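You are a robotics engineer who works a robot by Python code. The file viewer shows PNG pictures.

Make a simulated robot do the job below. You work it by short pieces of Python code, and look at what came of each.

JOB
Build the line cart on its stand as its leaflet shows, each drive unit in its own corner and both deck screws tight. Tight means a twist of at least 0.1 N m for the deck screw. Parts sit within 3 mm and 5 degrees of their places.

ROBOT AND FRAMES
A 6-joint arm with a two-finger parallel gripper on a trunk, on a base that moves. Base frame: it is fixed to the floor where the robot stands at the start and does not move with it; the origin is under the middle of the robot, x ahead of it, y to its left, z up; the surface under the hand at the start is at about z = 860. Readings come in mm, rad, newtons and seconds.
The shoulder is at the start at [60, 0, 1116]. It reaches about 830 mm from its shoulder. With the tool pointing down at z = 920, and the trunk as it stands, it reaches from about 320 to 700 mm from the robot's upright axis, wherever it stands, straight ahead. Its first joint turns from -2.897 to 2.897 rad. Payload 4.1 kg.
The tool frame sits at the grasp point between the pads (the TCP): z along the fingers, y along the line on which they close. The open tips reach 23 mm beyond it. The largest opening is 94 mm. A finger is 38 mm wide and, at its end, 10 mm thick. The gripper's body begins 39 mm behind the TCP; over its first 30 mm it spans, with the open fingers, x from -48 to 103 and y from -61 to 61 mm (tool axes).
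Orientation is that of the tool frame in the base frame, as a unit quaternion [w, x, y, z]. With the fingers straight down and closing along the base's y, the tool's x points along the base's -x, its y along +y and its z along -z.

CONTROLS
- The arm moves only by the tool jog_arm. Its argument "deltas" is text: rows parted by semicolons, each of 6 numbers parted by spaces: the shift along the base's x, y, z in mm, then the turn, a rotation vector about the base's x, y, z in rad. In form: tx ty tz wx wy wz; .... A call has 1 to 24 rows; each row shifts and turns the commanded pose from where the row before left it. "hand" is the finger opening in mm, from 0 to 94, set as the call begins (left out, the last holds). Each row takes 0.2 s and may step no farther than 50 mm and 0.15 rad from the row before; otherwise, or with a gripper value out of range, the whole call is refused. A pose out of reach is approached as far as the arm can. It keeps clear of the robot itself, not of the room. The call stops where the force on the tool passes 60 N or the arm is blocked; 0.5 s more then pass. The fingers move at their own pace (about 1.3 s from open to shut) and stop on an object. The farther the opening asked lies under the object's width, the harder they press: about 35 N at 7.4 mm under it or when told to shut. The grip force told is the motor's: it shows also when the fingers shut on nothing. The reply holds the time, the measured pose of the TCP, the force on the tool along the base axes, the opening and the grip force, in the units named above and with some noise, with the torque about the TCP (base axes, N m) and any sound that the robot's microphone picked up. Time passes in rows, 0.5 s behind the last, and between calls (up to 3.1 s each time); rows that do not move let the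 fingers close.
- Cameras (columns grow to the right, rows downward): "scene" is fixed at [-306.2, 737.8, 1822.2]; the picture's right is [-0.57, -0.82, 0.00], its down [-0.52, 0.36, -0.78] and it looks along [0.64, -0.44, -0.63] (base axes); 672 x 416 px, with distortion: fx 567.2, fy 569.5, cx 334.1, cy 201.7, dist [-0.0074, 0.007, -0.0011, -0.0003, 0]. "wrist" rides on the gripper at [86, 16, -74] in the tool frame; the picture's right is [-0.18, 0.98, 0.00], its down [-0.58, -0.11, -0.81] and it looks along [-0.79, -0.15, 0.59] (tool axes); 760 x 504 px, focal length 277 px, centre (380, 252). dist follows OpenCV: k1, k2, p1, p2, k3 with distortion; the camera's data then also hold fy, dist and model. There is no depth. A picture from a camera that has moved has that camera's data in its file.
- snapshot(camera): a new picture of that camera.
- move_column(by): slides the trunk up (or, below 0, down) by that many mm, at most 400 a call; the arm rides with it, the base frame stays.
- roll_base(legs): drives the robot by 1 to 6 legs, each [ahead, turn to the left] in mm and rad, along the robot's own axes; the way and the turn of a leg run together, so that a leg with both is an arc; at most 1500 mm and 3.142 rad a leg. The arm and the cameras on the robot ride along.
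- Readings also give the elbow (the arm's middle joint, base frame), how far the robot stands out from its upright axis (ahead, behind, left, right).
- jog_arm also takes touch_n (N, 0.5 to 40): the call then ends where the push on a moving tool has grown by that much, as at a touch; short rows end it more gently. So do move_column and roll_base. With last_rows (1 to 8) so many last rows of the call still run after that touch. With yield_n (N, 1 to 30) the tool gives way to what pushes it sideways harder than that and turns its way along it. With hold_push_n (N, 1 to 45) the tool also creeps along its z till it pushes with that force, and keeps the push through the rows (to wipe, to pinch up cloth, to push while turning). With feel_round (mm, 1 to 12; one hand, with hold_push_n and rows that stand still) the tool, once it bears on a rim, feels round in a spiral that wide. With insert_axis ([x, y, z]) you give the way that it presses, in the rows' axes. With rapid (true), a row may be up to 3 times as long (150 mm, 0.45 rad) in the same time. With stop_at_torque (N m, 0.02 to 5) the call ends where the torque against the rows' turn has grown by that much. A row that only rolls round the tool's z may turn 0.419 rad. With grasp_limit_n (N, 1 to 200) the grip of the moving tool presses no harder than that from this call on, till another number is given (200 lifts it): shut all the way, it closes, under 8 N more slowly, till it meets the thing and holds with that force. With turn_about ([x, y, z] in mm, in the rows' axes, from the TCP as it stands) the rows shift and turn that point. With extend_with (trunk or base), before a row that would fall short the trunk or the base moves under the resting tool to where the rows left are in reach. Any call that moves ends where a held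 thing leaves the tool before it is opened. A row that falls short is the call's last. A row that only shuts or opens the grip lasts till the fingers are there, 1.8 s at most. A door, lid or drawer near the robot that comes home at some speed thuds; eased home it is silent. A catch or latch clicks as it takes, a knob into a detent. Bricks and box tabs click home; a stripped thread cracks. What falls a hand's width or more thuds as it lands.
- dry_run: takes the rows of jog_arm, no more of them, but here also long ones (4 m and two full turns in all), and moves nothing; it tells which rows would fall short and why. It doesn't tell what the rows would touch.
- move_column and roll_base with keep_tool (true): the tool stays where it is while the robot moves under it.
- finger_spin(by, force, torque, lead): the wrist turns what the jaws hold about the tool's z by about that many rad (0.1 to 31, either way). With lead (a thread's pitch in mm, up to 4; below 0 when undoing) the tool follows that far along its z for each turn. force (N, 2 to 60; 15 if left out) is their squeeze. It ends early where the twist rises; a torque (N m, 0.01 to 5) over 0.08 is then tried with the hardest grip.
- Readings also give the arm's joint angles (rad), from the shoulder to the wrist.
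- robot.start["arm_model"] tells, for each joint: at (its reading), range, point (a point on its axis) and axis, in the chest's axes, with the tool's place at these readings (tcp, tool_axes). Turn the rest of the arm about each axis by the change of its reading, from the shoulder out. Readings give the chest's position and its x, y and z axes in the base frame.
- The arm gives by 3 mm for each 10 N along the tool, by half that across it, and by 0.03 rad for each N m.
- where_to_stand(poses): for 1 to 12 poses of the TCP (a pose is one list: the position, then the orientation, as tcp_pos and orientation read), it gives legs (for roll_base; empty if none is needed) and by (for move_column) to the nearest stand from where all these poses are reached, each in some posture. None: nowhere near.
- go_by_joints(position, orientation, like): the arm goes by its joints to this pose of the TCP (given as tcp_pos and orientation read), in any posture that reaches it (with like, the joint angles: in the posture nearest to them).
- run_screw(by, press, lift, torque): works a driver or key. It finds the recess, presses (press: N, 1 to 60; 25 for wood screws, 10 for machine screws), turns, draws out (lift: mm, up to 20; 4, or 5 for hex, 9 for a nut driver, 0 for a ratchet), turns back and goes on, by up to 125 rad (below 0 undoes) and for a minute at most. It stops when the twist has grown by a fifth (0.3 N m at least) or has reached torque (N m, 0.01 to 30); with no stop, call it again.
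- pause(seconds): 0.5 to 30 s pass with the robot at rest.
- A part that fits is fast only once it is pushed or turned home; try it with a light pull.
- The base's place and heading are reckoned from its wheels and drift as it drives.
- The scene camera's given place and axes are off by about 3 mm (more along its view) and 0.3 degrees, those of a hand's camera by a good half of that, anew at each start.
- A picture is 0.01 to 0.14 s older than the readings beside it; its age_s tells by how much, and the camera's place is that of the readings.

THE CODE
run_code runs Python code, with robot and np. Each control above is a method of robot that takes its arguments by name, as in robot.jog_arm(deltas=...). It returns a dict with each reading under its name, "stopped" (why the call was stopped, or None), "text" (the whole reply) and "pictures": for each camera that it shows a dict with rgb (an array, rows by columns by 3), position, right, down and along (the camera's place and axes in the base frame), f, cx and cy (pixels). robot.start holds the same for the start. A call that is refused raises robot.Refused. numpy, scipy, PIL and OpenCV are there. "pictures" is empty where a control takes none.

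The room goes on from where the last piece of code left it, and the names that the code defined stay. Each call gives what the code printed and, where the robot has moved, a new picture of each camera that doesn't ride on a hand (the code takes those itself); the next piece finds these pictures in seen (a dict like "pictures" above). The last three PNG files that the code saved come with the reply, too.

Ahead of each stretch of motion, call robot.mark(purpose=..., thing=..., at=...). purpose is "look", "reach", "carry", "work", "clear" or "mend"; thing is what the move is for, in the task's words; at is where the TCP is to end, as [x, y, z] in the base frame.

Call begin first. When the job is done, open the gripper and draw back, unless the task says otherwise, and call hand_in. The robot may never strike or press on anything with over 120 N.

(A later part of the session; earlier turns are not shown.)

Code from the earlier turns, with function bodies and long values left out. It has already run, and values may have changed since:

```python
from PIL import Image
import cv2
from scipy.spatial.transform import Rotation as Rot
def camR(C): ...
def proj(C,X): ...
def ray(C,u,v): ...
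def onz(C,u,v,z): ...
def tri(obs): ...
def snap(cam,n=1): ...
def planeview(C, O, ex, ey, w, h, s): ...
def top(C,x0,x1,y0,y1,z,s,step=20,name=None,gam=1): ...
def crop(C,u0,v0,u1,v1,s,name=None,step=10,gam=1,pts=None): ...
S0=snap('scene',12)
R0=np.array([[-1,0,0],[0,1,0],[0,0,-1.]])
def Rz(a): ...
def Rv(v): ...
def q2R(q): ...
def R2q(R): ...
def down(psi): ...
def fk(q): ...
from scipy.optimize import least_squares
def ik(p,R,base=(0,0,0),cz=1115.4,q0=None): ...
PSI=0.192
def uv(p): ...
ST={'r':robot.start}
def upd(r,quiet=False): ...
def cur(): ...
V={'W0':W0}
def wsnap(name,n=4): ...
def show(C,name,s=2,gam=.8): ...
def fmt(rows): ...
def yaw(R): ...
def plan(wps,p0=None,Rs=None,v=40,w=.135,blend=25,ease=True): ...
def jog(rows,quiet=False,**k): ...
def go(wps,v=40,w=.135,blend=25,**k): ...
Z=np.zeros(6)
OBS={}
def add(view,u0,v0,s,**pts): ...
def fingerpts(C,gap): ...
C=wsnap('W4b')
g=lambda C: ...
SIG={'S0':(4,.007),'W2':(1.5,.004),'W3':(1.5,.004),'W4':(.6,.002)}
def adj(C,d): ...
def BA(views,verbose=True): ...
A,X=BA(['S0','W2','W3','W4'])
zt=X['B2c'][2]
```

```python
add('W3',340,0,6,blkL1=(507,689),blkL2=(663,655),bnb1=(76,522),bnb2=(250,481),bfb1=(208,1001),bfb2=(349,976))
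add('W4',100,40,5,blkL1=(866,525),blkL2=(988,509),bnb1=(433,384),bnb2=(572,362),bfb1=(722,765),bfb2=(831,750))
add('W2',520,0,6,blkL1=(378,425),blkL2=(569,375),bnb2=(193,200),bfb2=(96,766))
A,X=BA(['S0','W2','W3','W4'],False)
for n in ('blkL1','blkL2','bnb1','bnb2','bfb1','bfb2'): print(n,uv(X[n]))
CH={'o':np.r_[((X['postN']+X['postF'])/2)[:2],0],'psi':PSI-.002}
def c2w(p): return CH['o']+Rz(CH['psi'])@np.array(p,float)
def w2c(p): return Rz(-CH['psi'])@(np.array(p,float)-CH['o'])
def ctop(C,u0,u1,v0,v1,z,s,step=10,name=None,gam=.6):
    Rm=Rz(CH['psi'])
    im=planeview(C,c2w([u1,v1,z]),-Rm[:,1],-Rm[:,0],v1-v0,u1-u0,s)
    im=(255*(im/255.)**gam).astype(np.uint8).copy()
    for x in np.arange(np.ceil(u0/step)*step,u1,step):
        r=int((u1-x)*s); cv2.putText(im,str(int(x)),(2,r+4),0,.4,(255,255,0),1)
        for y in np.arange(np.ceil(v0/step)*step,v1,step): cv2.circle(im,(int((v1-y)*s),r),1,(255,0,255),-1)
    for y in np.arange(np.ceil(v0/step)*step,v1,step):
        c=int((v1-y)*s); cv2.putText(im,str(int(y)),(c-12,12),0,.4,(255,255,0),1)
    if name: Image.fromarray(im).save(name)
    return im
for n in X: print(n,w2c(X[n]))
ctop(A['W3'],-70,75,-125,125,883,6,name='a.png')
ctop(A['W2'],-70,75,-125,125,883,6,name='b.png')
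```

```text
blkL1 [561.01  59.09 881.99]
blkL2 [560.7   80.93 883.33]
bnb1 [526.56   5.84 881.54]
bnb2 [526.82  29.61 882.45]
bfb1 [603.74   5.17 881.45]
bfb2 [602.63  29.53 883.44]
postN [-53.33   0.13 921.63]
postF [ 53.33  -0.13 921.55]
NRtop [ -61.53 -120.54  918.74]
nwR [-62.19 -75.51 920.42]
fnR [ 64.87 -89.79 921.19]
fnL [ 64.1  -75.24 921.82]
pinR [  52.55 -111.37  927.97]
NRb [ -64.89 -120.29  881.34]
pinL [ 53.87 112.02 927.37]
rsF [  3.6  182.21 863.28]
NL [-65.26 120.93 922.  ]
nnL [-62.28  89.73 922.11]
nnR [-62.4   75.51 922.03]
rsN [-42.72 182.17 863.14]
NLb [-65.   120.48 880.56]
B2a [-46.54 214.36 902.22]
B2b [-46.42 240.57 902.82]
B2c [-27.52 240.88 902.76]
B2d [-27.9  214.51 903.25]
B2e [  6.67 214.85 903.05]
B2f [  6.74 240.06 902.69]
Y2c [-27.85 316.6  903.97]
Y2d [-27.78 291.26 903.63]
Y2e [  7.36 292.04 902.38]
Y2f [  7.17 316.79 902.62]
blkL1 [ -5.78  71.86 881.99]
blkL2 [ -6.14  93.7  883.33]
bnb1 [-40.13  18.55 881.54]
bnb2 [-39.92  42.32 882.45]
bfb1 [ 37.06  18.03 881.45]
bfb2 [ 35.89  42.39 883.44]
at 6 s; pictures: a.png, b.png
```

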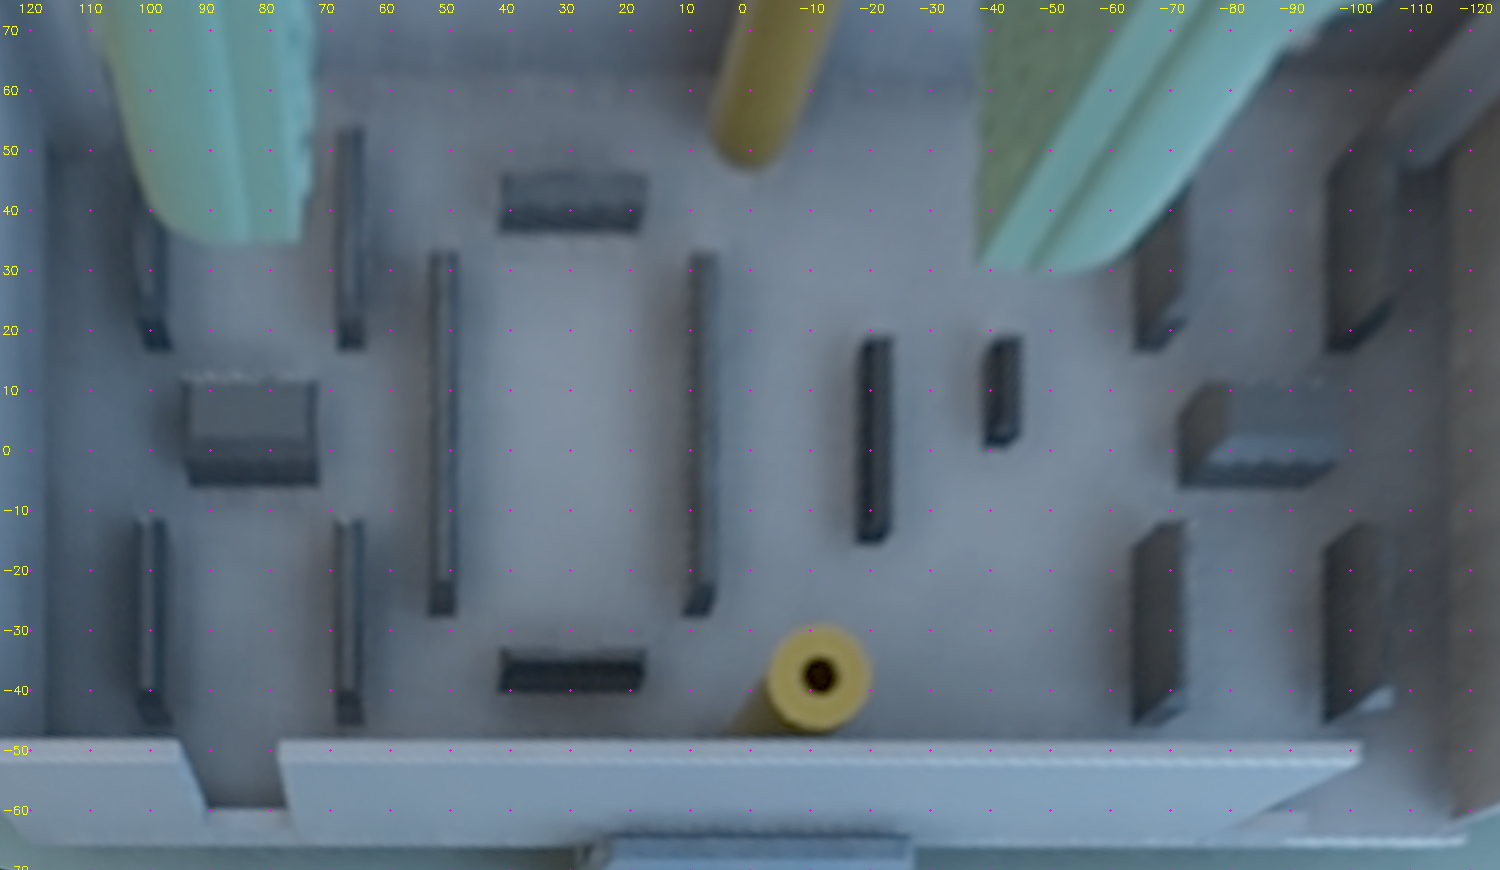

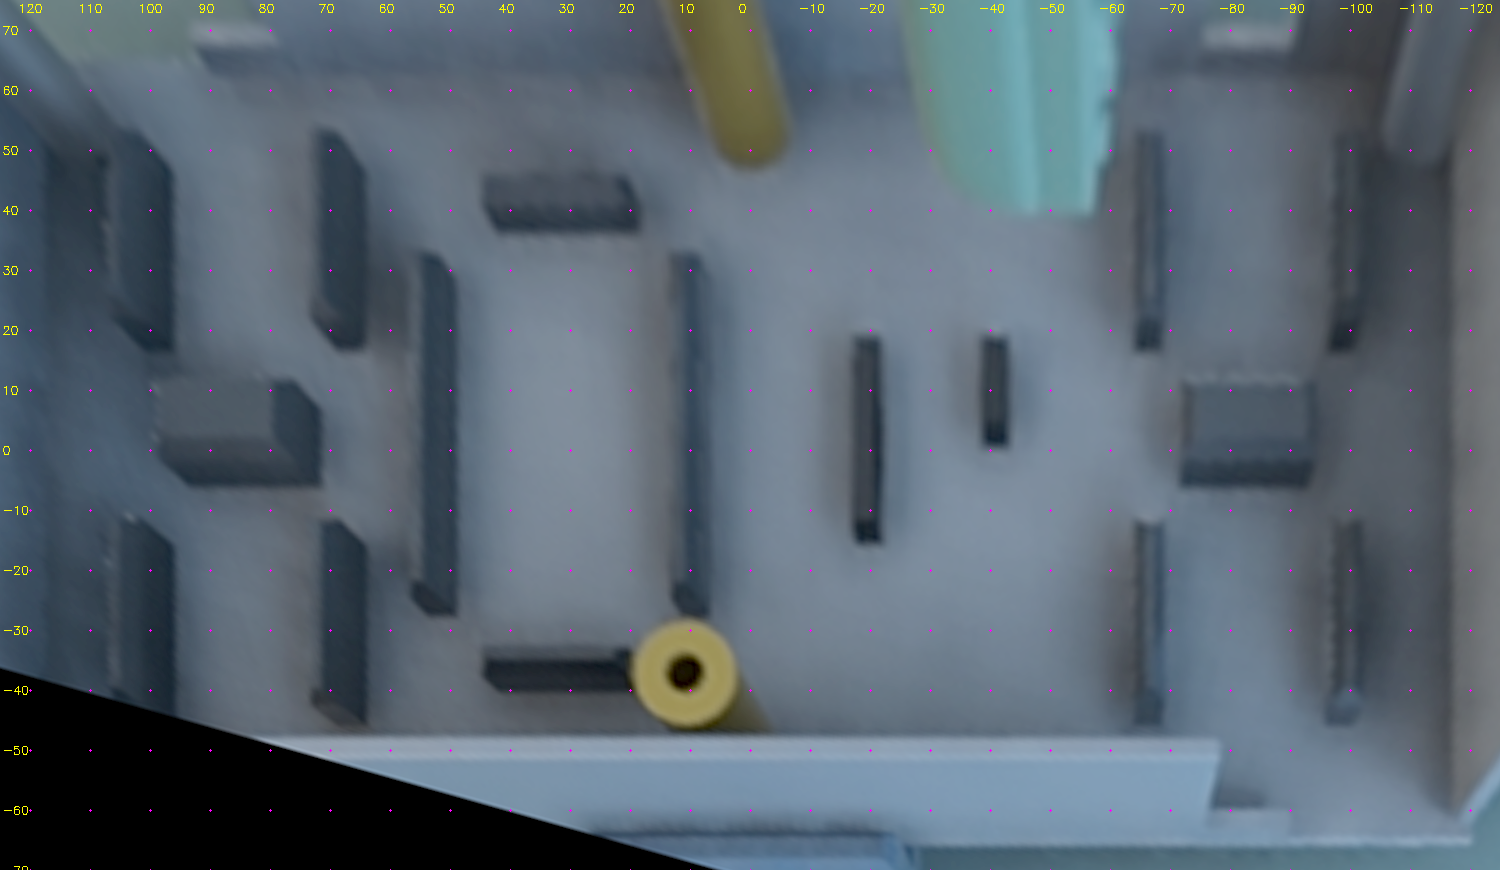

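```python
robot.mark(purpose='reach',thing='yellow drive unit',at=c2w([-19.6,304.3,912.5]).round(1).tolist())
jog(plan([(c2w([-19.6,304.3,975]),down(CH['psi'])),(c2w([-19.6,304.3,955]),None)],v=35,blend=15)+[Z])
C=wsnap('W5'); show(C,'a.png')
p,R=C['tcp']; print(R.T@(C['position']-p),(camR(C)@R).ravel()*1000, w2c(p))
ctop(C,-70,20,190,410,903,6,name='b.png')
```

```text
t 8.0 p [482.4, 390.0, 955.8] ypr [0.196, 0.0, 0.0] F [0.1, -0.3, -0.2] M [0.0, 0.01, 0.02] gap 45.3 gf 0.1 stop None
    {"joints allow a turn about the tool's z of": [2.094, -3.665]}
[ 88.64  16.71 -74.1 ] [-185.07  982.73   -0.36 -579.61 -109.44 -807.51 -793.6  -149.24  589.85] [-19.3  303.53 955.8 ]
at 8 s; pictures: scene, a.png, b.png
```

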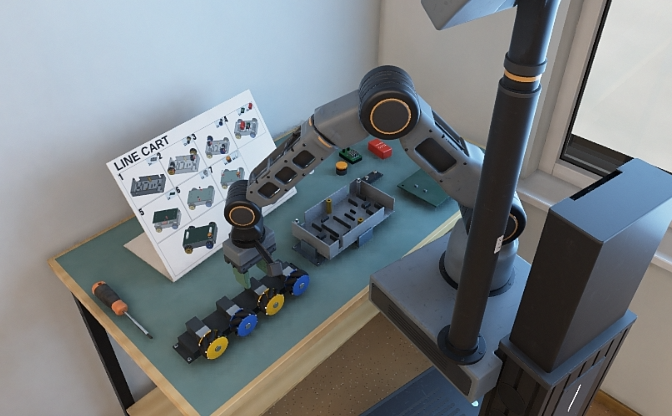

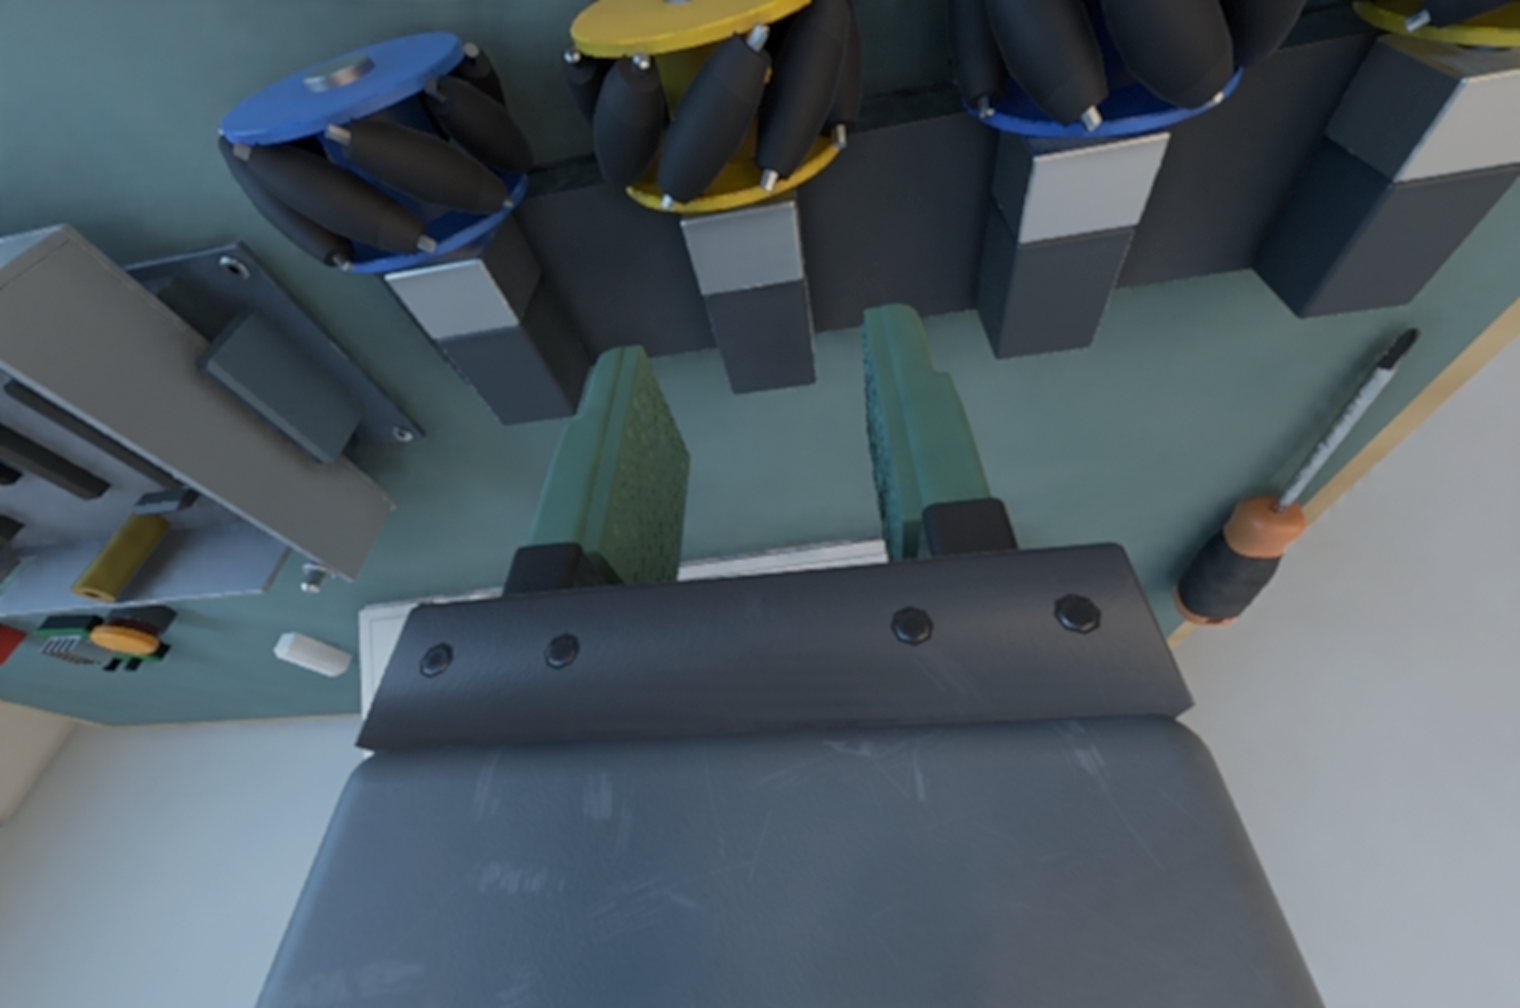

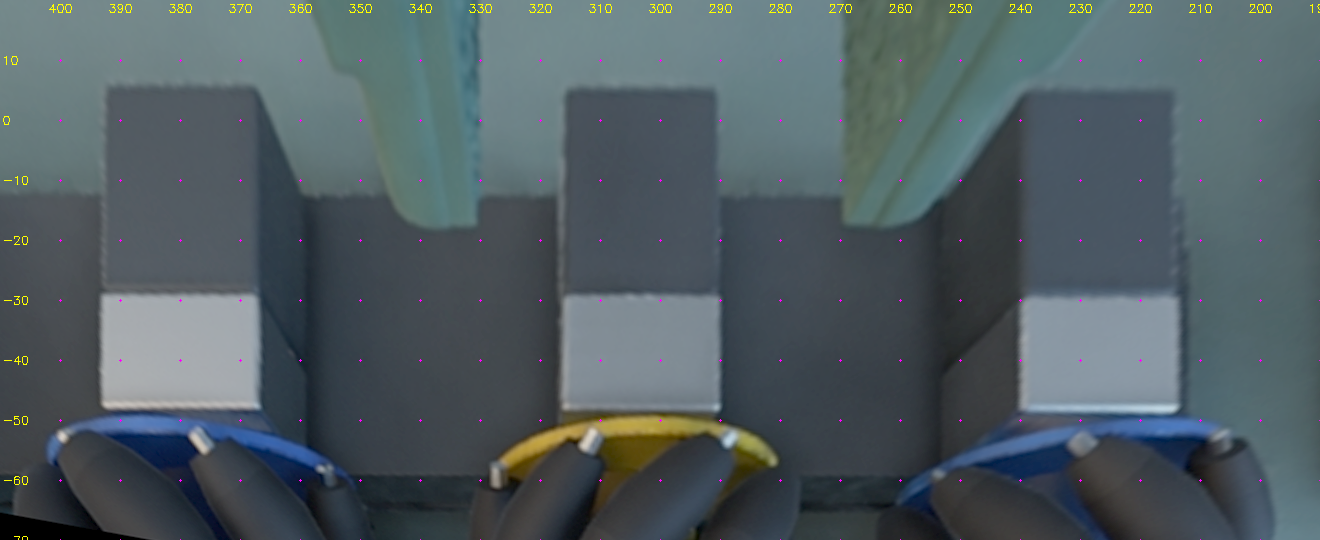

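```python
crop(V['W5'],0,100,300,320,5,'a.png',gam=.6)
crop(V['W5'],320,40,620,220,5,'b.png',gam=.6)
a=crop(V['W1'],215,170,315,295,6,gam=.6);b=crop(V['W1'],470,135,570,260,6,gam=.6)
c=crop(V['W5'],270,160,370,285,6,gam=.6);d=crop(V['W5'],410,140,510,265,6,gam=.6)
Image.fromarray(np.vstack([np.hstack([a,b]),np.hstack([c,d])])).save('c.png')
```

```text
at 8 s; pictures: a.png, b.png, c.png
```

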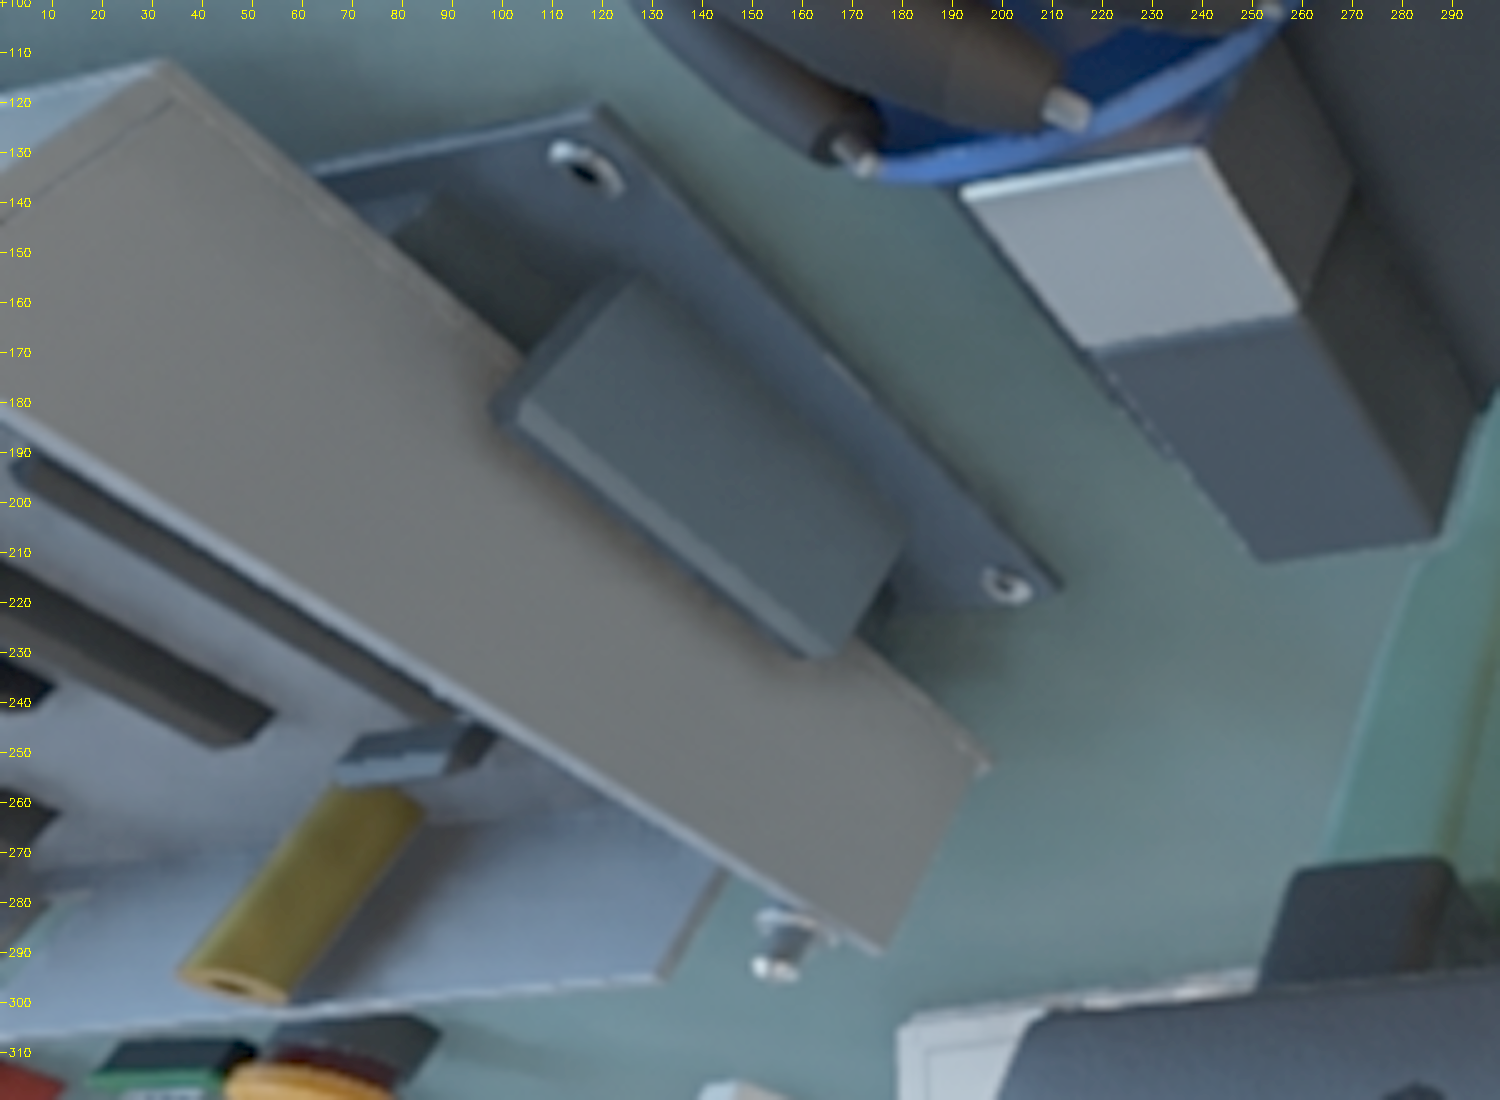

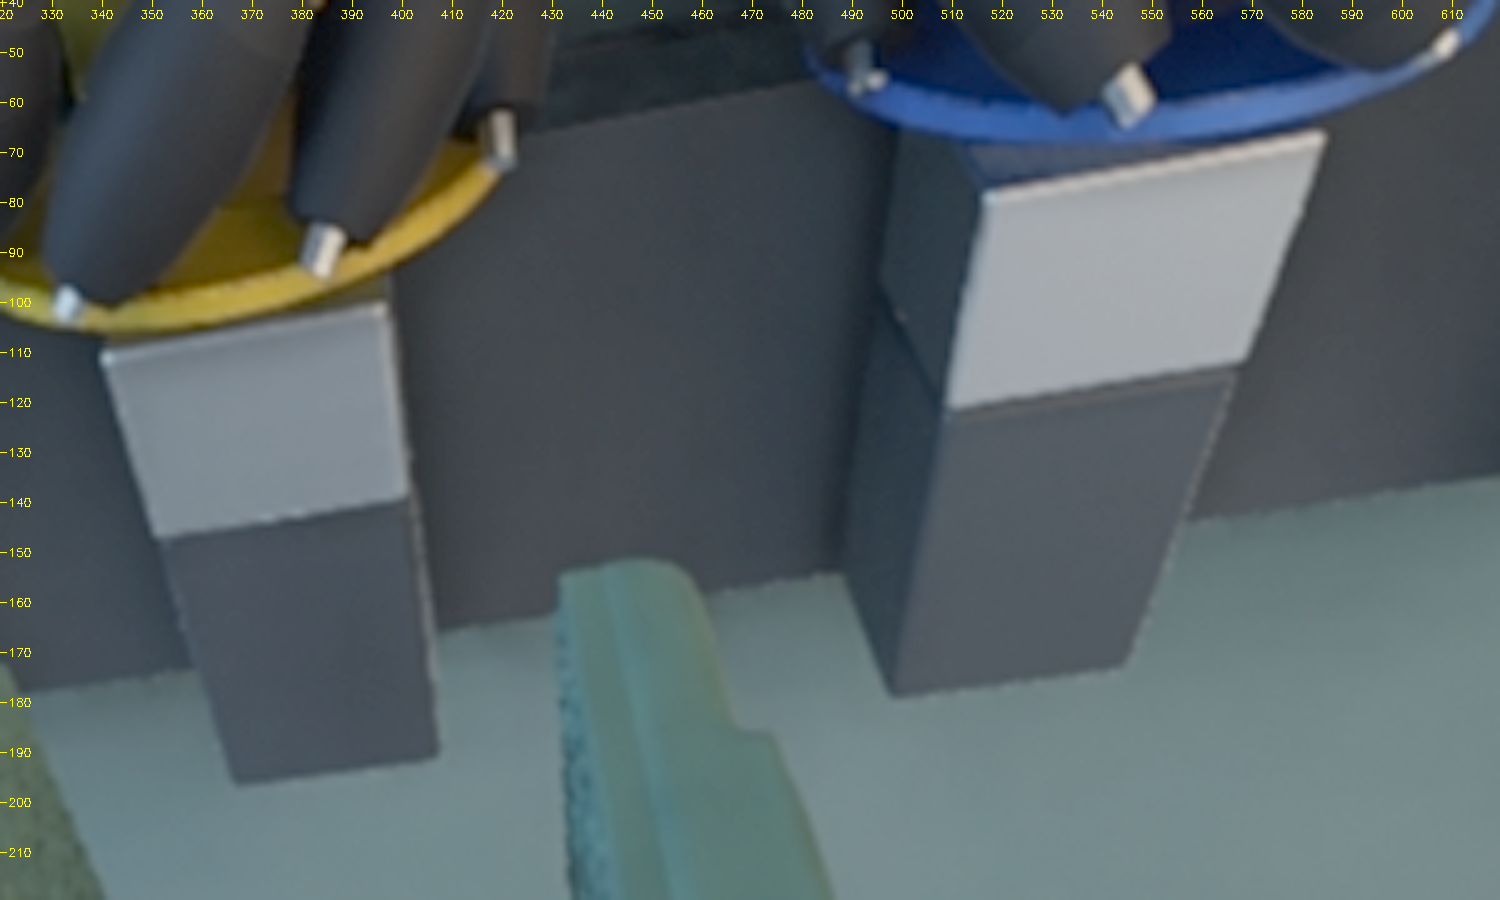

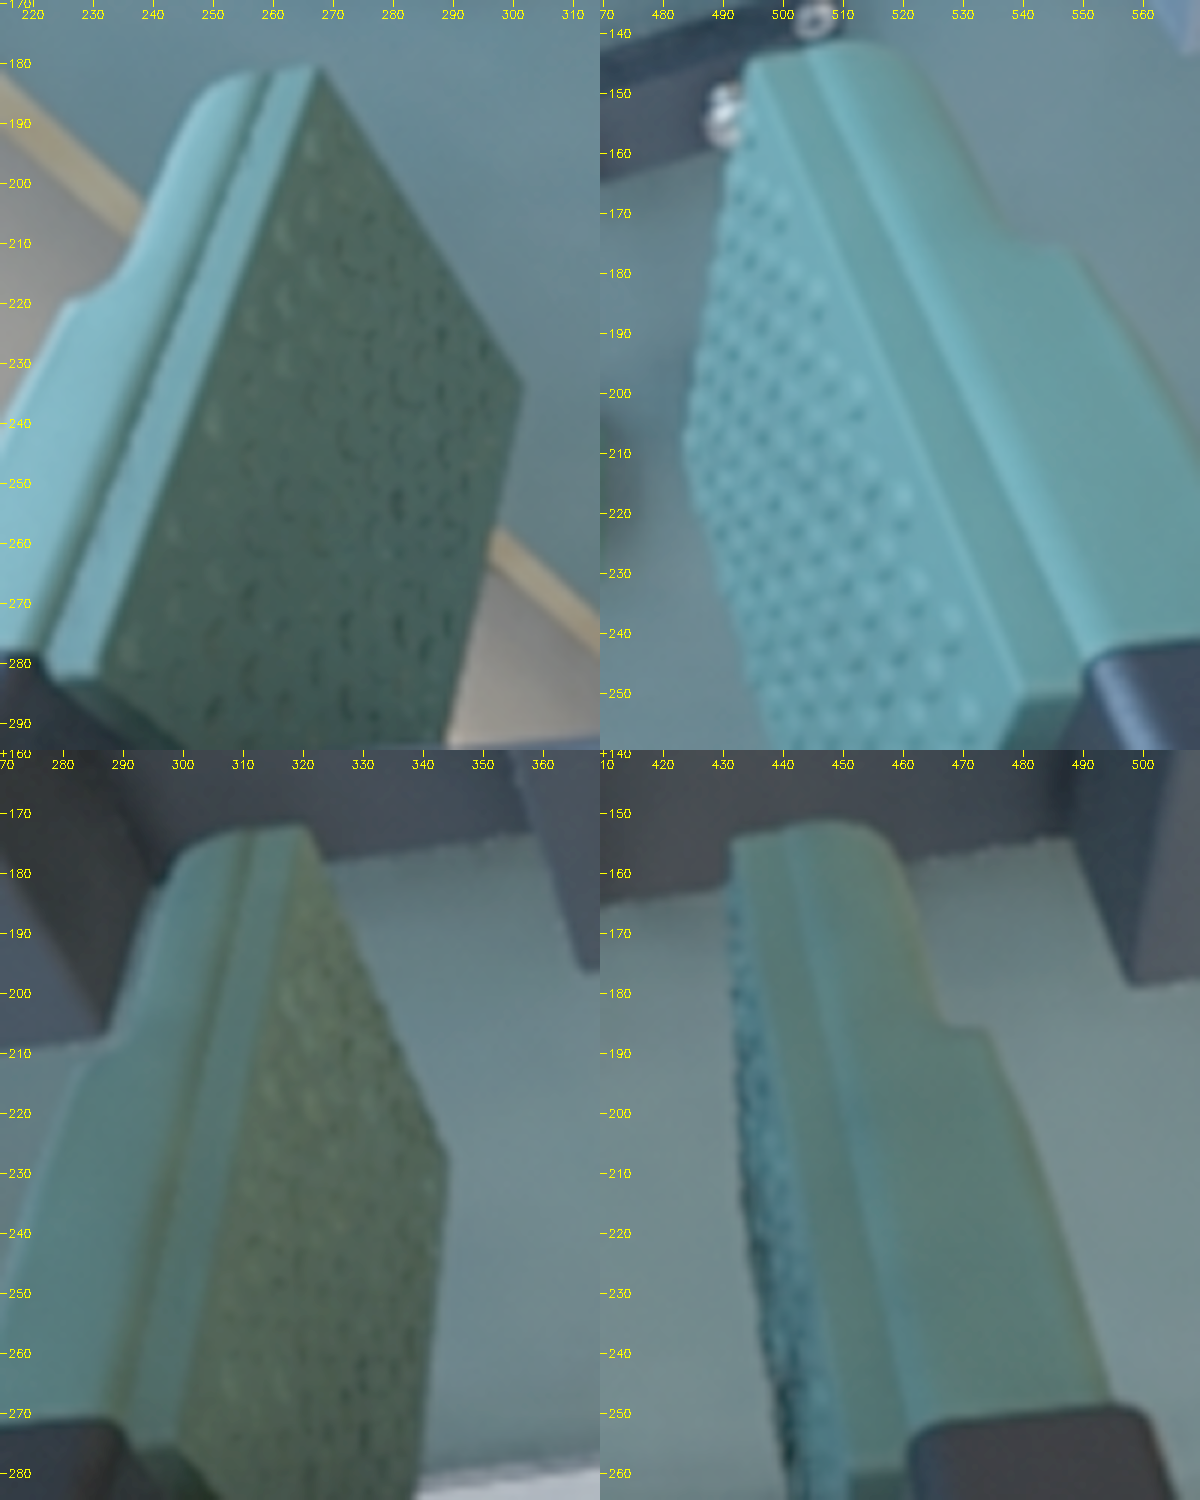

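```python
add('W5',0,100,5,NLb=(169,56),ssN=(583,172),ssF=(1006,585),postF=(232,985),pinL=(776,969),FL=(884,955),fwL=(662,982),B2a=(958,190),B2b=(1204,145),B2c=(1301,311),B2d=(1083,351),B2e=(1260,564),B2f=(1441,536))
add('W5',320,40,5,Y2a=(100,352),Y2b=(387,301),Y2c=(411,496),Y2d=(157,538),Y2e=(234,786),Y2f=(440,755),B1a=(982,192),B1b=(1328,130),B1c=(1248,360),B1d=(943,412),B1e=(892,697),B1f=(1126,664))
FO=[(94.1,-1,'n',268.0,180.0),(94.1,-1,'f',302.2,233.7),(94.1,-1,'b',230.8,282.0),(94.1,1,'n',493.7,144.2),(94.1,1,'f',483.2,207.8),(94.1,1,'b',540.2,251),
    (45.3,-1,'n',320.3,171.5),(45.3,-1,'f',344.7,227.3),(45.3,-1,'b',299.7,275.2),(45.3,1,'n',431.3,154.2),(45.3,1,'b',450.7,260)]
def mount0():
    Cs=[C for k,C in V.items() if 'tcp' in C]
    t=np.mean([C['tcp'][1].T@(C['position']-C['tcp'][0]) for C in Cs],0)
    R=Rot.from_matrix([camR(C)@C['tcp'][1] for C in Cs]).mean().as_matrix()
    return dict(position=t,right=R[0],down=R[1],along=R[2],f=277.2,cx=380.,cy=252.)
def madj(C,m):
    D=dict(C);R=camR(C); D['position']=np.array(C['position'])+R.T@m[:3]; D['right'],D['down'],D['along']=Rv(m[3:6])@R; D['cx']=379.5;D['cy']=251.5; return D
MT={'m':np.zeros(6)}
def BA(views,verbose=True,extra=None):
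    names=[n for n,o in OBS.items() if sum(k in views for k in o)>1]
    X0=np.array([tri([(V[k],*p) for k,p in OBS[n].items() if k in views])[0] for n in names])
    nv=len(views);M0=mount0()
    idx={k:[i for i,n in enumerate(names) if k in OBS[n]] for k in views}
    ob={k:np.array([OBS[names[i]][k] for i in idx[k]]) for k in views}
    def cam(k,d,m): return adj(V[k] if k[0]=='S' else madj(V[k],m),d)
    def fres(m,g):
        P=[[(-1 if t=='f' else 1)*(19+g[0]),s*(gap/2+g[1]),(-20+g[3]) if t=='b' else 23+g[2]] for gap,s,t,_,_ in FO]
        return proj(madj(M0,m),P)-np.array([o[3:] for o in FO])
    def f(x):
        m=x[:6];g=x[6:10];x=x[10:]
        X=x[6*nv:].reshape(-1,3);res=[m[:3]/2,m[3:]/.004,g/np.array([1,.5,.5,10]),fres(m,g).ravel()/.7]
        for j,k in enumerate(views):
            d=x[6*j:6*j+6]; s=SIG.get(k,(.3,.001))
            res+= [d[:3]/s[0],d[3:]/s[1]]
            if idx[k]: res.append(((proj(cam(k,d,m),X[idx[k]])-ob[k])/.35).ravel())
        if extra: res.append(extra(dict(zip(names,X))))
        return np.concatenate(res)
    s=least_squares(f,np.r_[np.zeros(10+6*nv),X0.ravel()],x_scale='jac',loss='soft_l1',f_scale=2)
    m=s.x[:6];g=s.x[6:10];x=s.x[10:];MT['m']=m;MT['g']=g
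    A={k:cam(k,x[6*j:6*j+6],m) for j,k in enumerate(views)}
    X=dict(zip(names,x[6*nv:].reshape(-1,3)))
    print('mount',m[:3],m[3:]*1000,'g',g,'cam in tool',M0['position'],madj(M0,m)['position'],'fres',np.abs(fres(m,g)).max())
    for j,k in enumerate(views): print(k,x[6*j:6*j+3],x[6*j+3:6*j+6]*1000)
    if verbose:
        for n in names: print(n,w2c(X[n]),[round(float(np.linalg.norm(proj(A[k],X[n])[0]-p)),1) for k,p in OBS[n].items() if k in views])
    return A,X
A,X=BA(['S0','W2','W3','W4','W5'])
```

```text
mount [-1.06  0.97 -0.43] [-2.06 -0.52  2.47] g [-0.69  0.79  0.07 -8.85] cam in tool [ 87.85  16.38 -73.9 ] [ 87.82  15.3  -74.94] fres 1.9835317555557879
S0 [ 2.61 -3.06 -0.83] [ 3.61 -2.12 -8.57]
W2 [ 0.73 -0.81 -0.4 ] [ 1.61 -0.82  0.85]
W3 [-0.4  -0.94 -0.21] [-1.57  2.48 -1.66]
W4 [-1.07 -0.07 -0.03] [-0.45  0.87  1.17]
W5 [0.18 0.1  0.04] [-0.28 -0.25  0.1 ]
postN [-54.15  -0.83 922.75] [0.1, 0.1, 0.1, 0.1]
postF [ 52.66  -0.72 922.31] [0.1, 0.1, 0.3, 0.1, 0.3]
NRtop [ -62.09 -121.45  920.09] [0.3, 0.3]
nwR [-62.89 -76.47 921.77] [0.1, 0.1]
fnR [ 64.32 -90.23 922.25] [0.1, 0.1]
fnL [ 63.53 -75.7  922.85] [0.4, 0.4]
pinR [  52.04 -111.84  929.07] [0.1, 0.2, 0.2, 0.2]
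NRb [ -65.56 -121.17  882.73] [0.1, 0.1]
pinL [ 52.18 110.99 929.19] [0.4, 0.7, 0.3, 0.2]
rsF [  2.06 181.46 864.53] [0.3, 0.3, 0.1]
fwL [ 63.1   75.17 923.19] [0.3, 0.3]
NL [-66.38 120.   923.02] [0.0, 0.0]
nnL [-63.29  88.76 923.06] [0.1, 0.1]
nnR [-63.37  74.52 922.97] [0.0, 0.0]
rsN [-44.33 181.25 864.7 ] [0.1, 0.1]
NLb [-66.02 119.64 880.58] [0.4, 0.6, 0.3]
FL [ 60.55 119.75 922.94] [0.5, 0.4]
ssN [-40.2  133.93 864.7 ] [0.2, 0.1]
ssF [ 38.46 133.89 863.88] [0.0, 0.0]
B2a [-48.33 213.03 904.38] [0.4, 0.5, 0.2]
B2b [-48.12 239.52 904.27] [0.2, 0.1, 0.1]
B2c [-29.54 239.43 904.83] [0.5, 0.3, 0.2, 0.1]
B2d [-29.5  213.47 905.05] [0.2, 0.4, 0.0, 0.6]
B2e [  5.04 213.98 904.51] [0.3, 0.1, 0.2, 0.2]
B2f [  4.89 239.04 904.21] [0.3, 0.4, 0.1, 0.1]
Y2a [-48.44 289.34 904.64] [0.3, 0.2]
Y2b [-48.39 315.59 904.66] [0.1, 0.0]
Y2c [-29.52 315.51 904.87] [0.1, 0.3, 0.1]
Y2d [-29.78 289.74 905.37] [0.0, 0.1, 0.0]
Y2e [  4.7  290.18 904.84] [0.1, 0.5, 0.1]
Y2f [  4.89 315.18 904.22] [0.1, 0.1, 0.1]
blkL1 [ -6.88  71.15 883.09] [0.3, 0.5, 0.2]
blkL2 [ -7.3   92.99 884.43] [0.3, 0.3, 0.1]
bnb1 [-41.06  17.63 882.6 ] [0.3, 0.2]
bnb2 [-40.96  41.48 883.58] [0.5, 0.4, 0.2]
bfb1 [ 36.15  17.46 882.48] [0.1, 0.1]
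bfb2 [ 34.91  41.82 884.48] [0.3, 0.2, 0.2]
at 8 s; pictures: none, as the robot has not moved
```

```python
Y2=np.mean([X['Y2'+k] for k in 'abef'],0); B2=np.mean([X['B2'+k] for k in 'abef'],0)
CH['o']=np.r_[c2w([-.8,-.7,0])[:2],0]; CH['psi']=.192
print(w2c(Y2),w2c(B2))
def raw(): return np.array(ST['r']['tcp_pos'],float), q2R(ST['r']['orientation'])
def tool_of(C):
    M=mount0(); R=camR(C).T@camR(M); return np.array(C['position'])-R@M['position'],R
def cur(): return tool_of(robot.snapshot(camera='wrist')['pictures']['wrist'])
def wsnap(name,n=4):
    C=snap('wrist',n); C['tcp']=raw(); C['r']={k:v for k,v in ST['r'].items() if k!='pictures'}; V[name]=C
    p,R=tool_of(C); print(name,'tool',p,'ch',w2c(p),'ypr',(Rot.from_matrix(R@R0.T).as_euler('ZYX')*1000))
    return madj(C,MT['m'])
robot.mark(purpose='reach',thing='yellow drive unit',at=[Y2[0],Y2[1],914.2])
go([([Y2[0],Y2[1],914.2],down(.192))],v=18)
jog([Z],hand=0)
C=wsnap('W6');show(C,'a.png')
ctop(C,-70,20,190,410,904.7,6,name='b.png')
```

```text
[-20.4  303.31 904.59] [-20.38 227.13 904.34]
t 9.2 p [480.0, 385.7, 915.3] ypr [0.186, 0.004, 0.004] F [-0.5, 0.0, -0.5] M [0.0, -0.01, -0.01] gap 45.3 gf 0.1 stop None
    {"joints allow a turn about the tool's z of": [2.094, -3.665]}
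t 10.1 p [480.5, 385.7, 915.3] ypr [0.186, 0.004, 0.004] F [-0.3, 0.8, -0.8] M [0.02, -0.01, -0.03] gap 25.7 gf 34.9 stop None
    {'mean force': [-0.28, 0.54, 0.2], "joints allow a turn about the tool's z of": [2.094, -3.665]}
W6 tool [480.44 386.93 914.92] ch [-20.4  301.62 914.92] ypr [188.5    5.89   5.21]
at 10 s; pictures: scene, a.png, b.png
```

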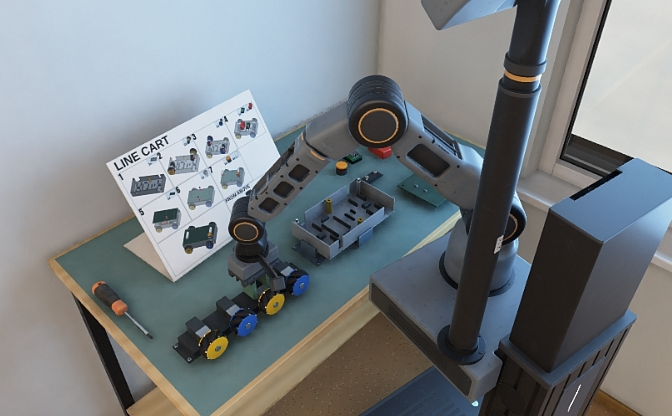

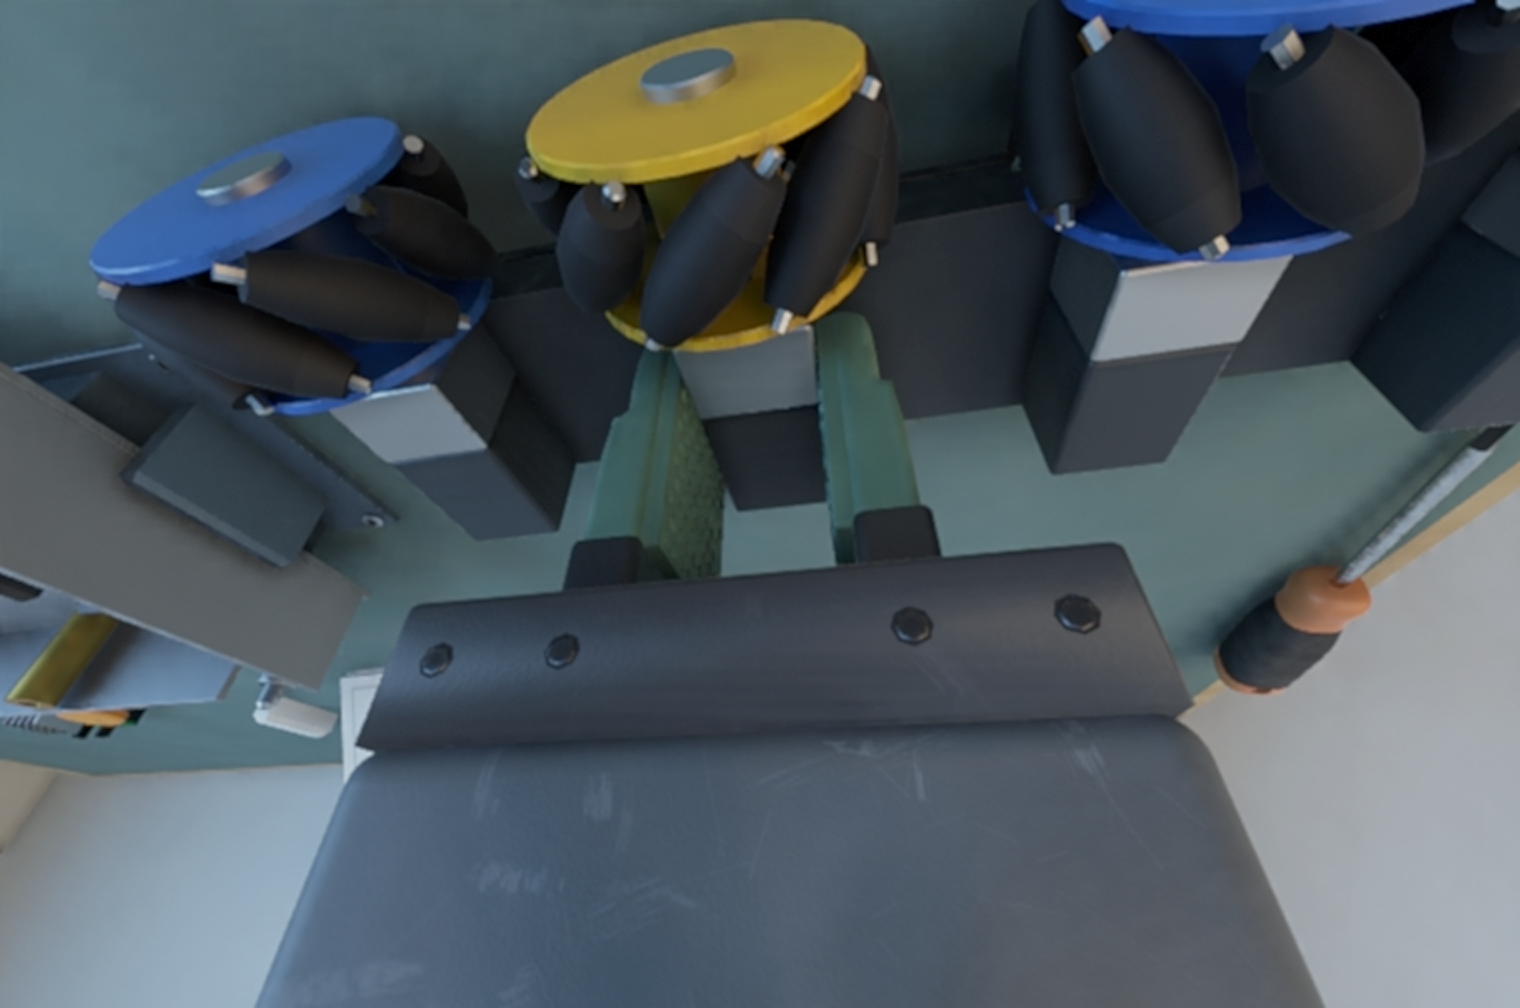

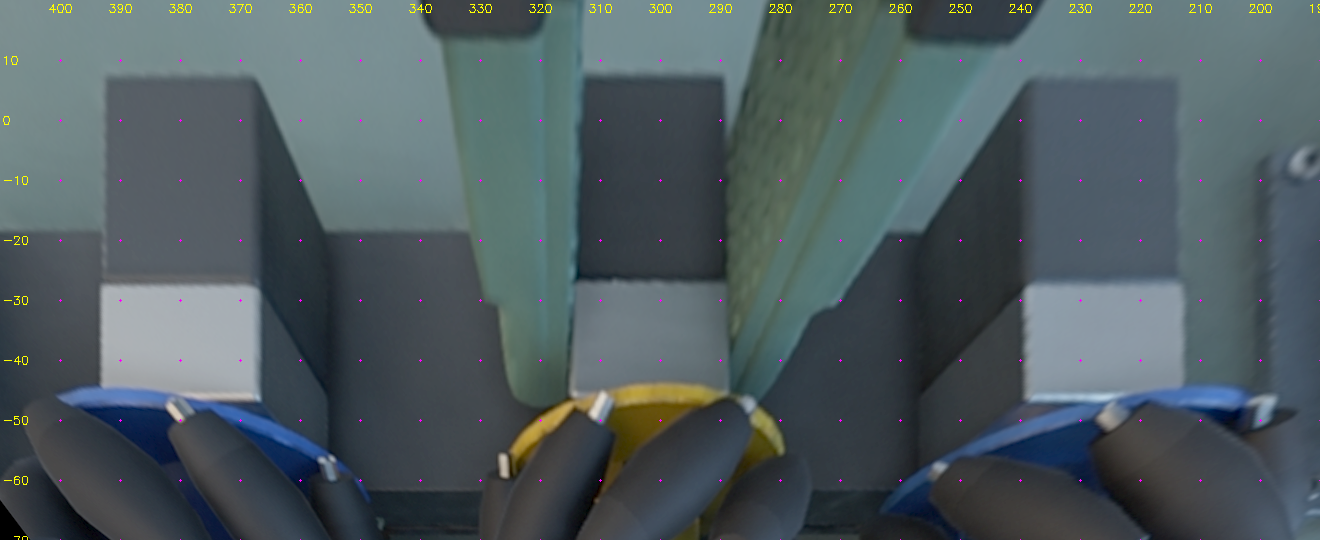

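```python
robot.mark(purpose='carry',thing='yellow drive unit',at=c2w([-34.5,82.5,920]).round(1).tolist())
p,R=cur()
jog(plan([(p+[0,0,88],down(.192)),(c2w([-34,82.5,1000]),None),(c2w([-34,82.5,982]),None)],v=32,blend=14)+[Z])
C=wsnap('W7');show(C,'a.png')
ctop(C,-70,75,-125,125,923,6,name='b.png')
```

```text
t 13.0 p [508.6, 168.2, 983.2] ypr [0.188, -0.004, -0.0] F [-0.8, 0.1, -2.2] M [0.03, -0.05, 0.0] gap 25.7 gf 35.2 stop None
    {"joints allow a turn about the tool's z of": [2.618, -3.316]}
W7 tool [508.63 168.83 983.89] ch [-34.35  82.16 983.89] ypr [188.03  -3.45  -2.79]
at 13 s; pictures: scene, a.png, b.png
```

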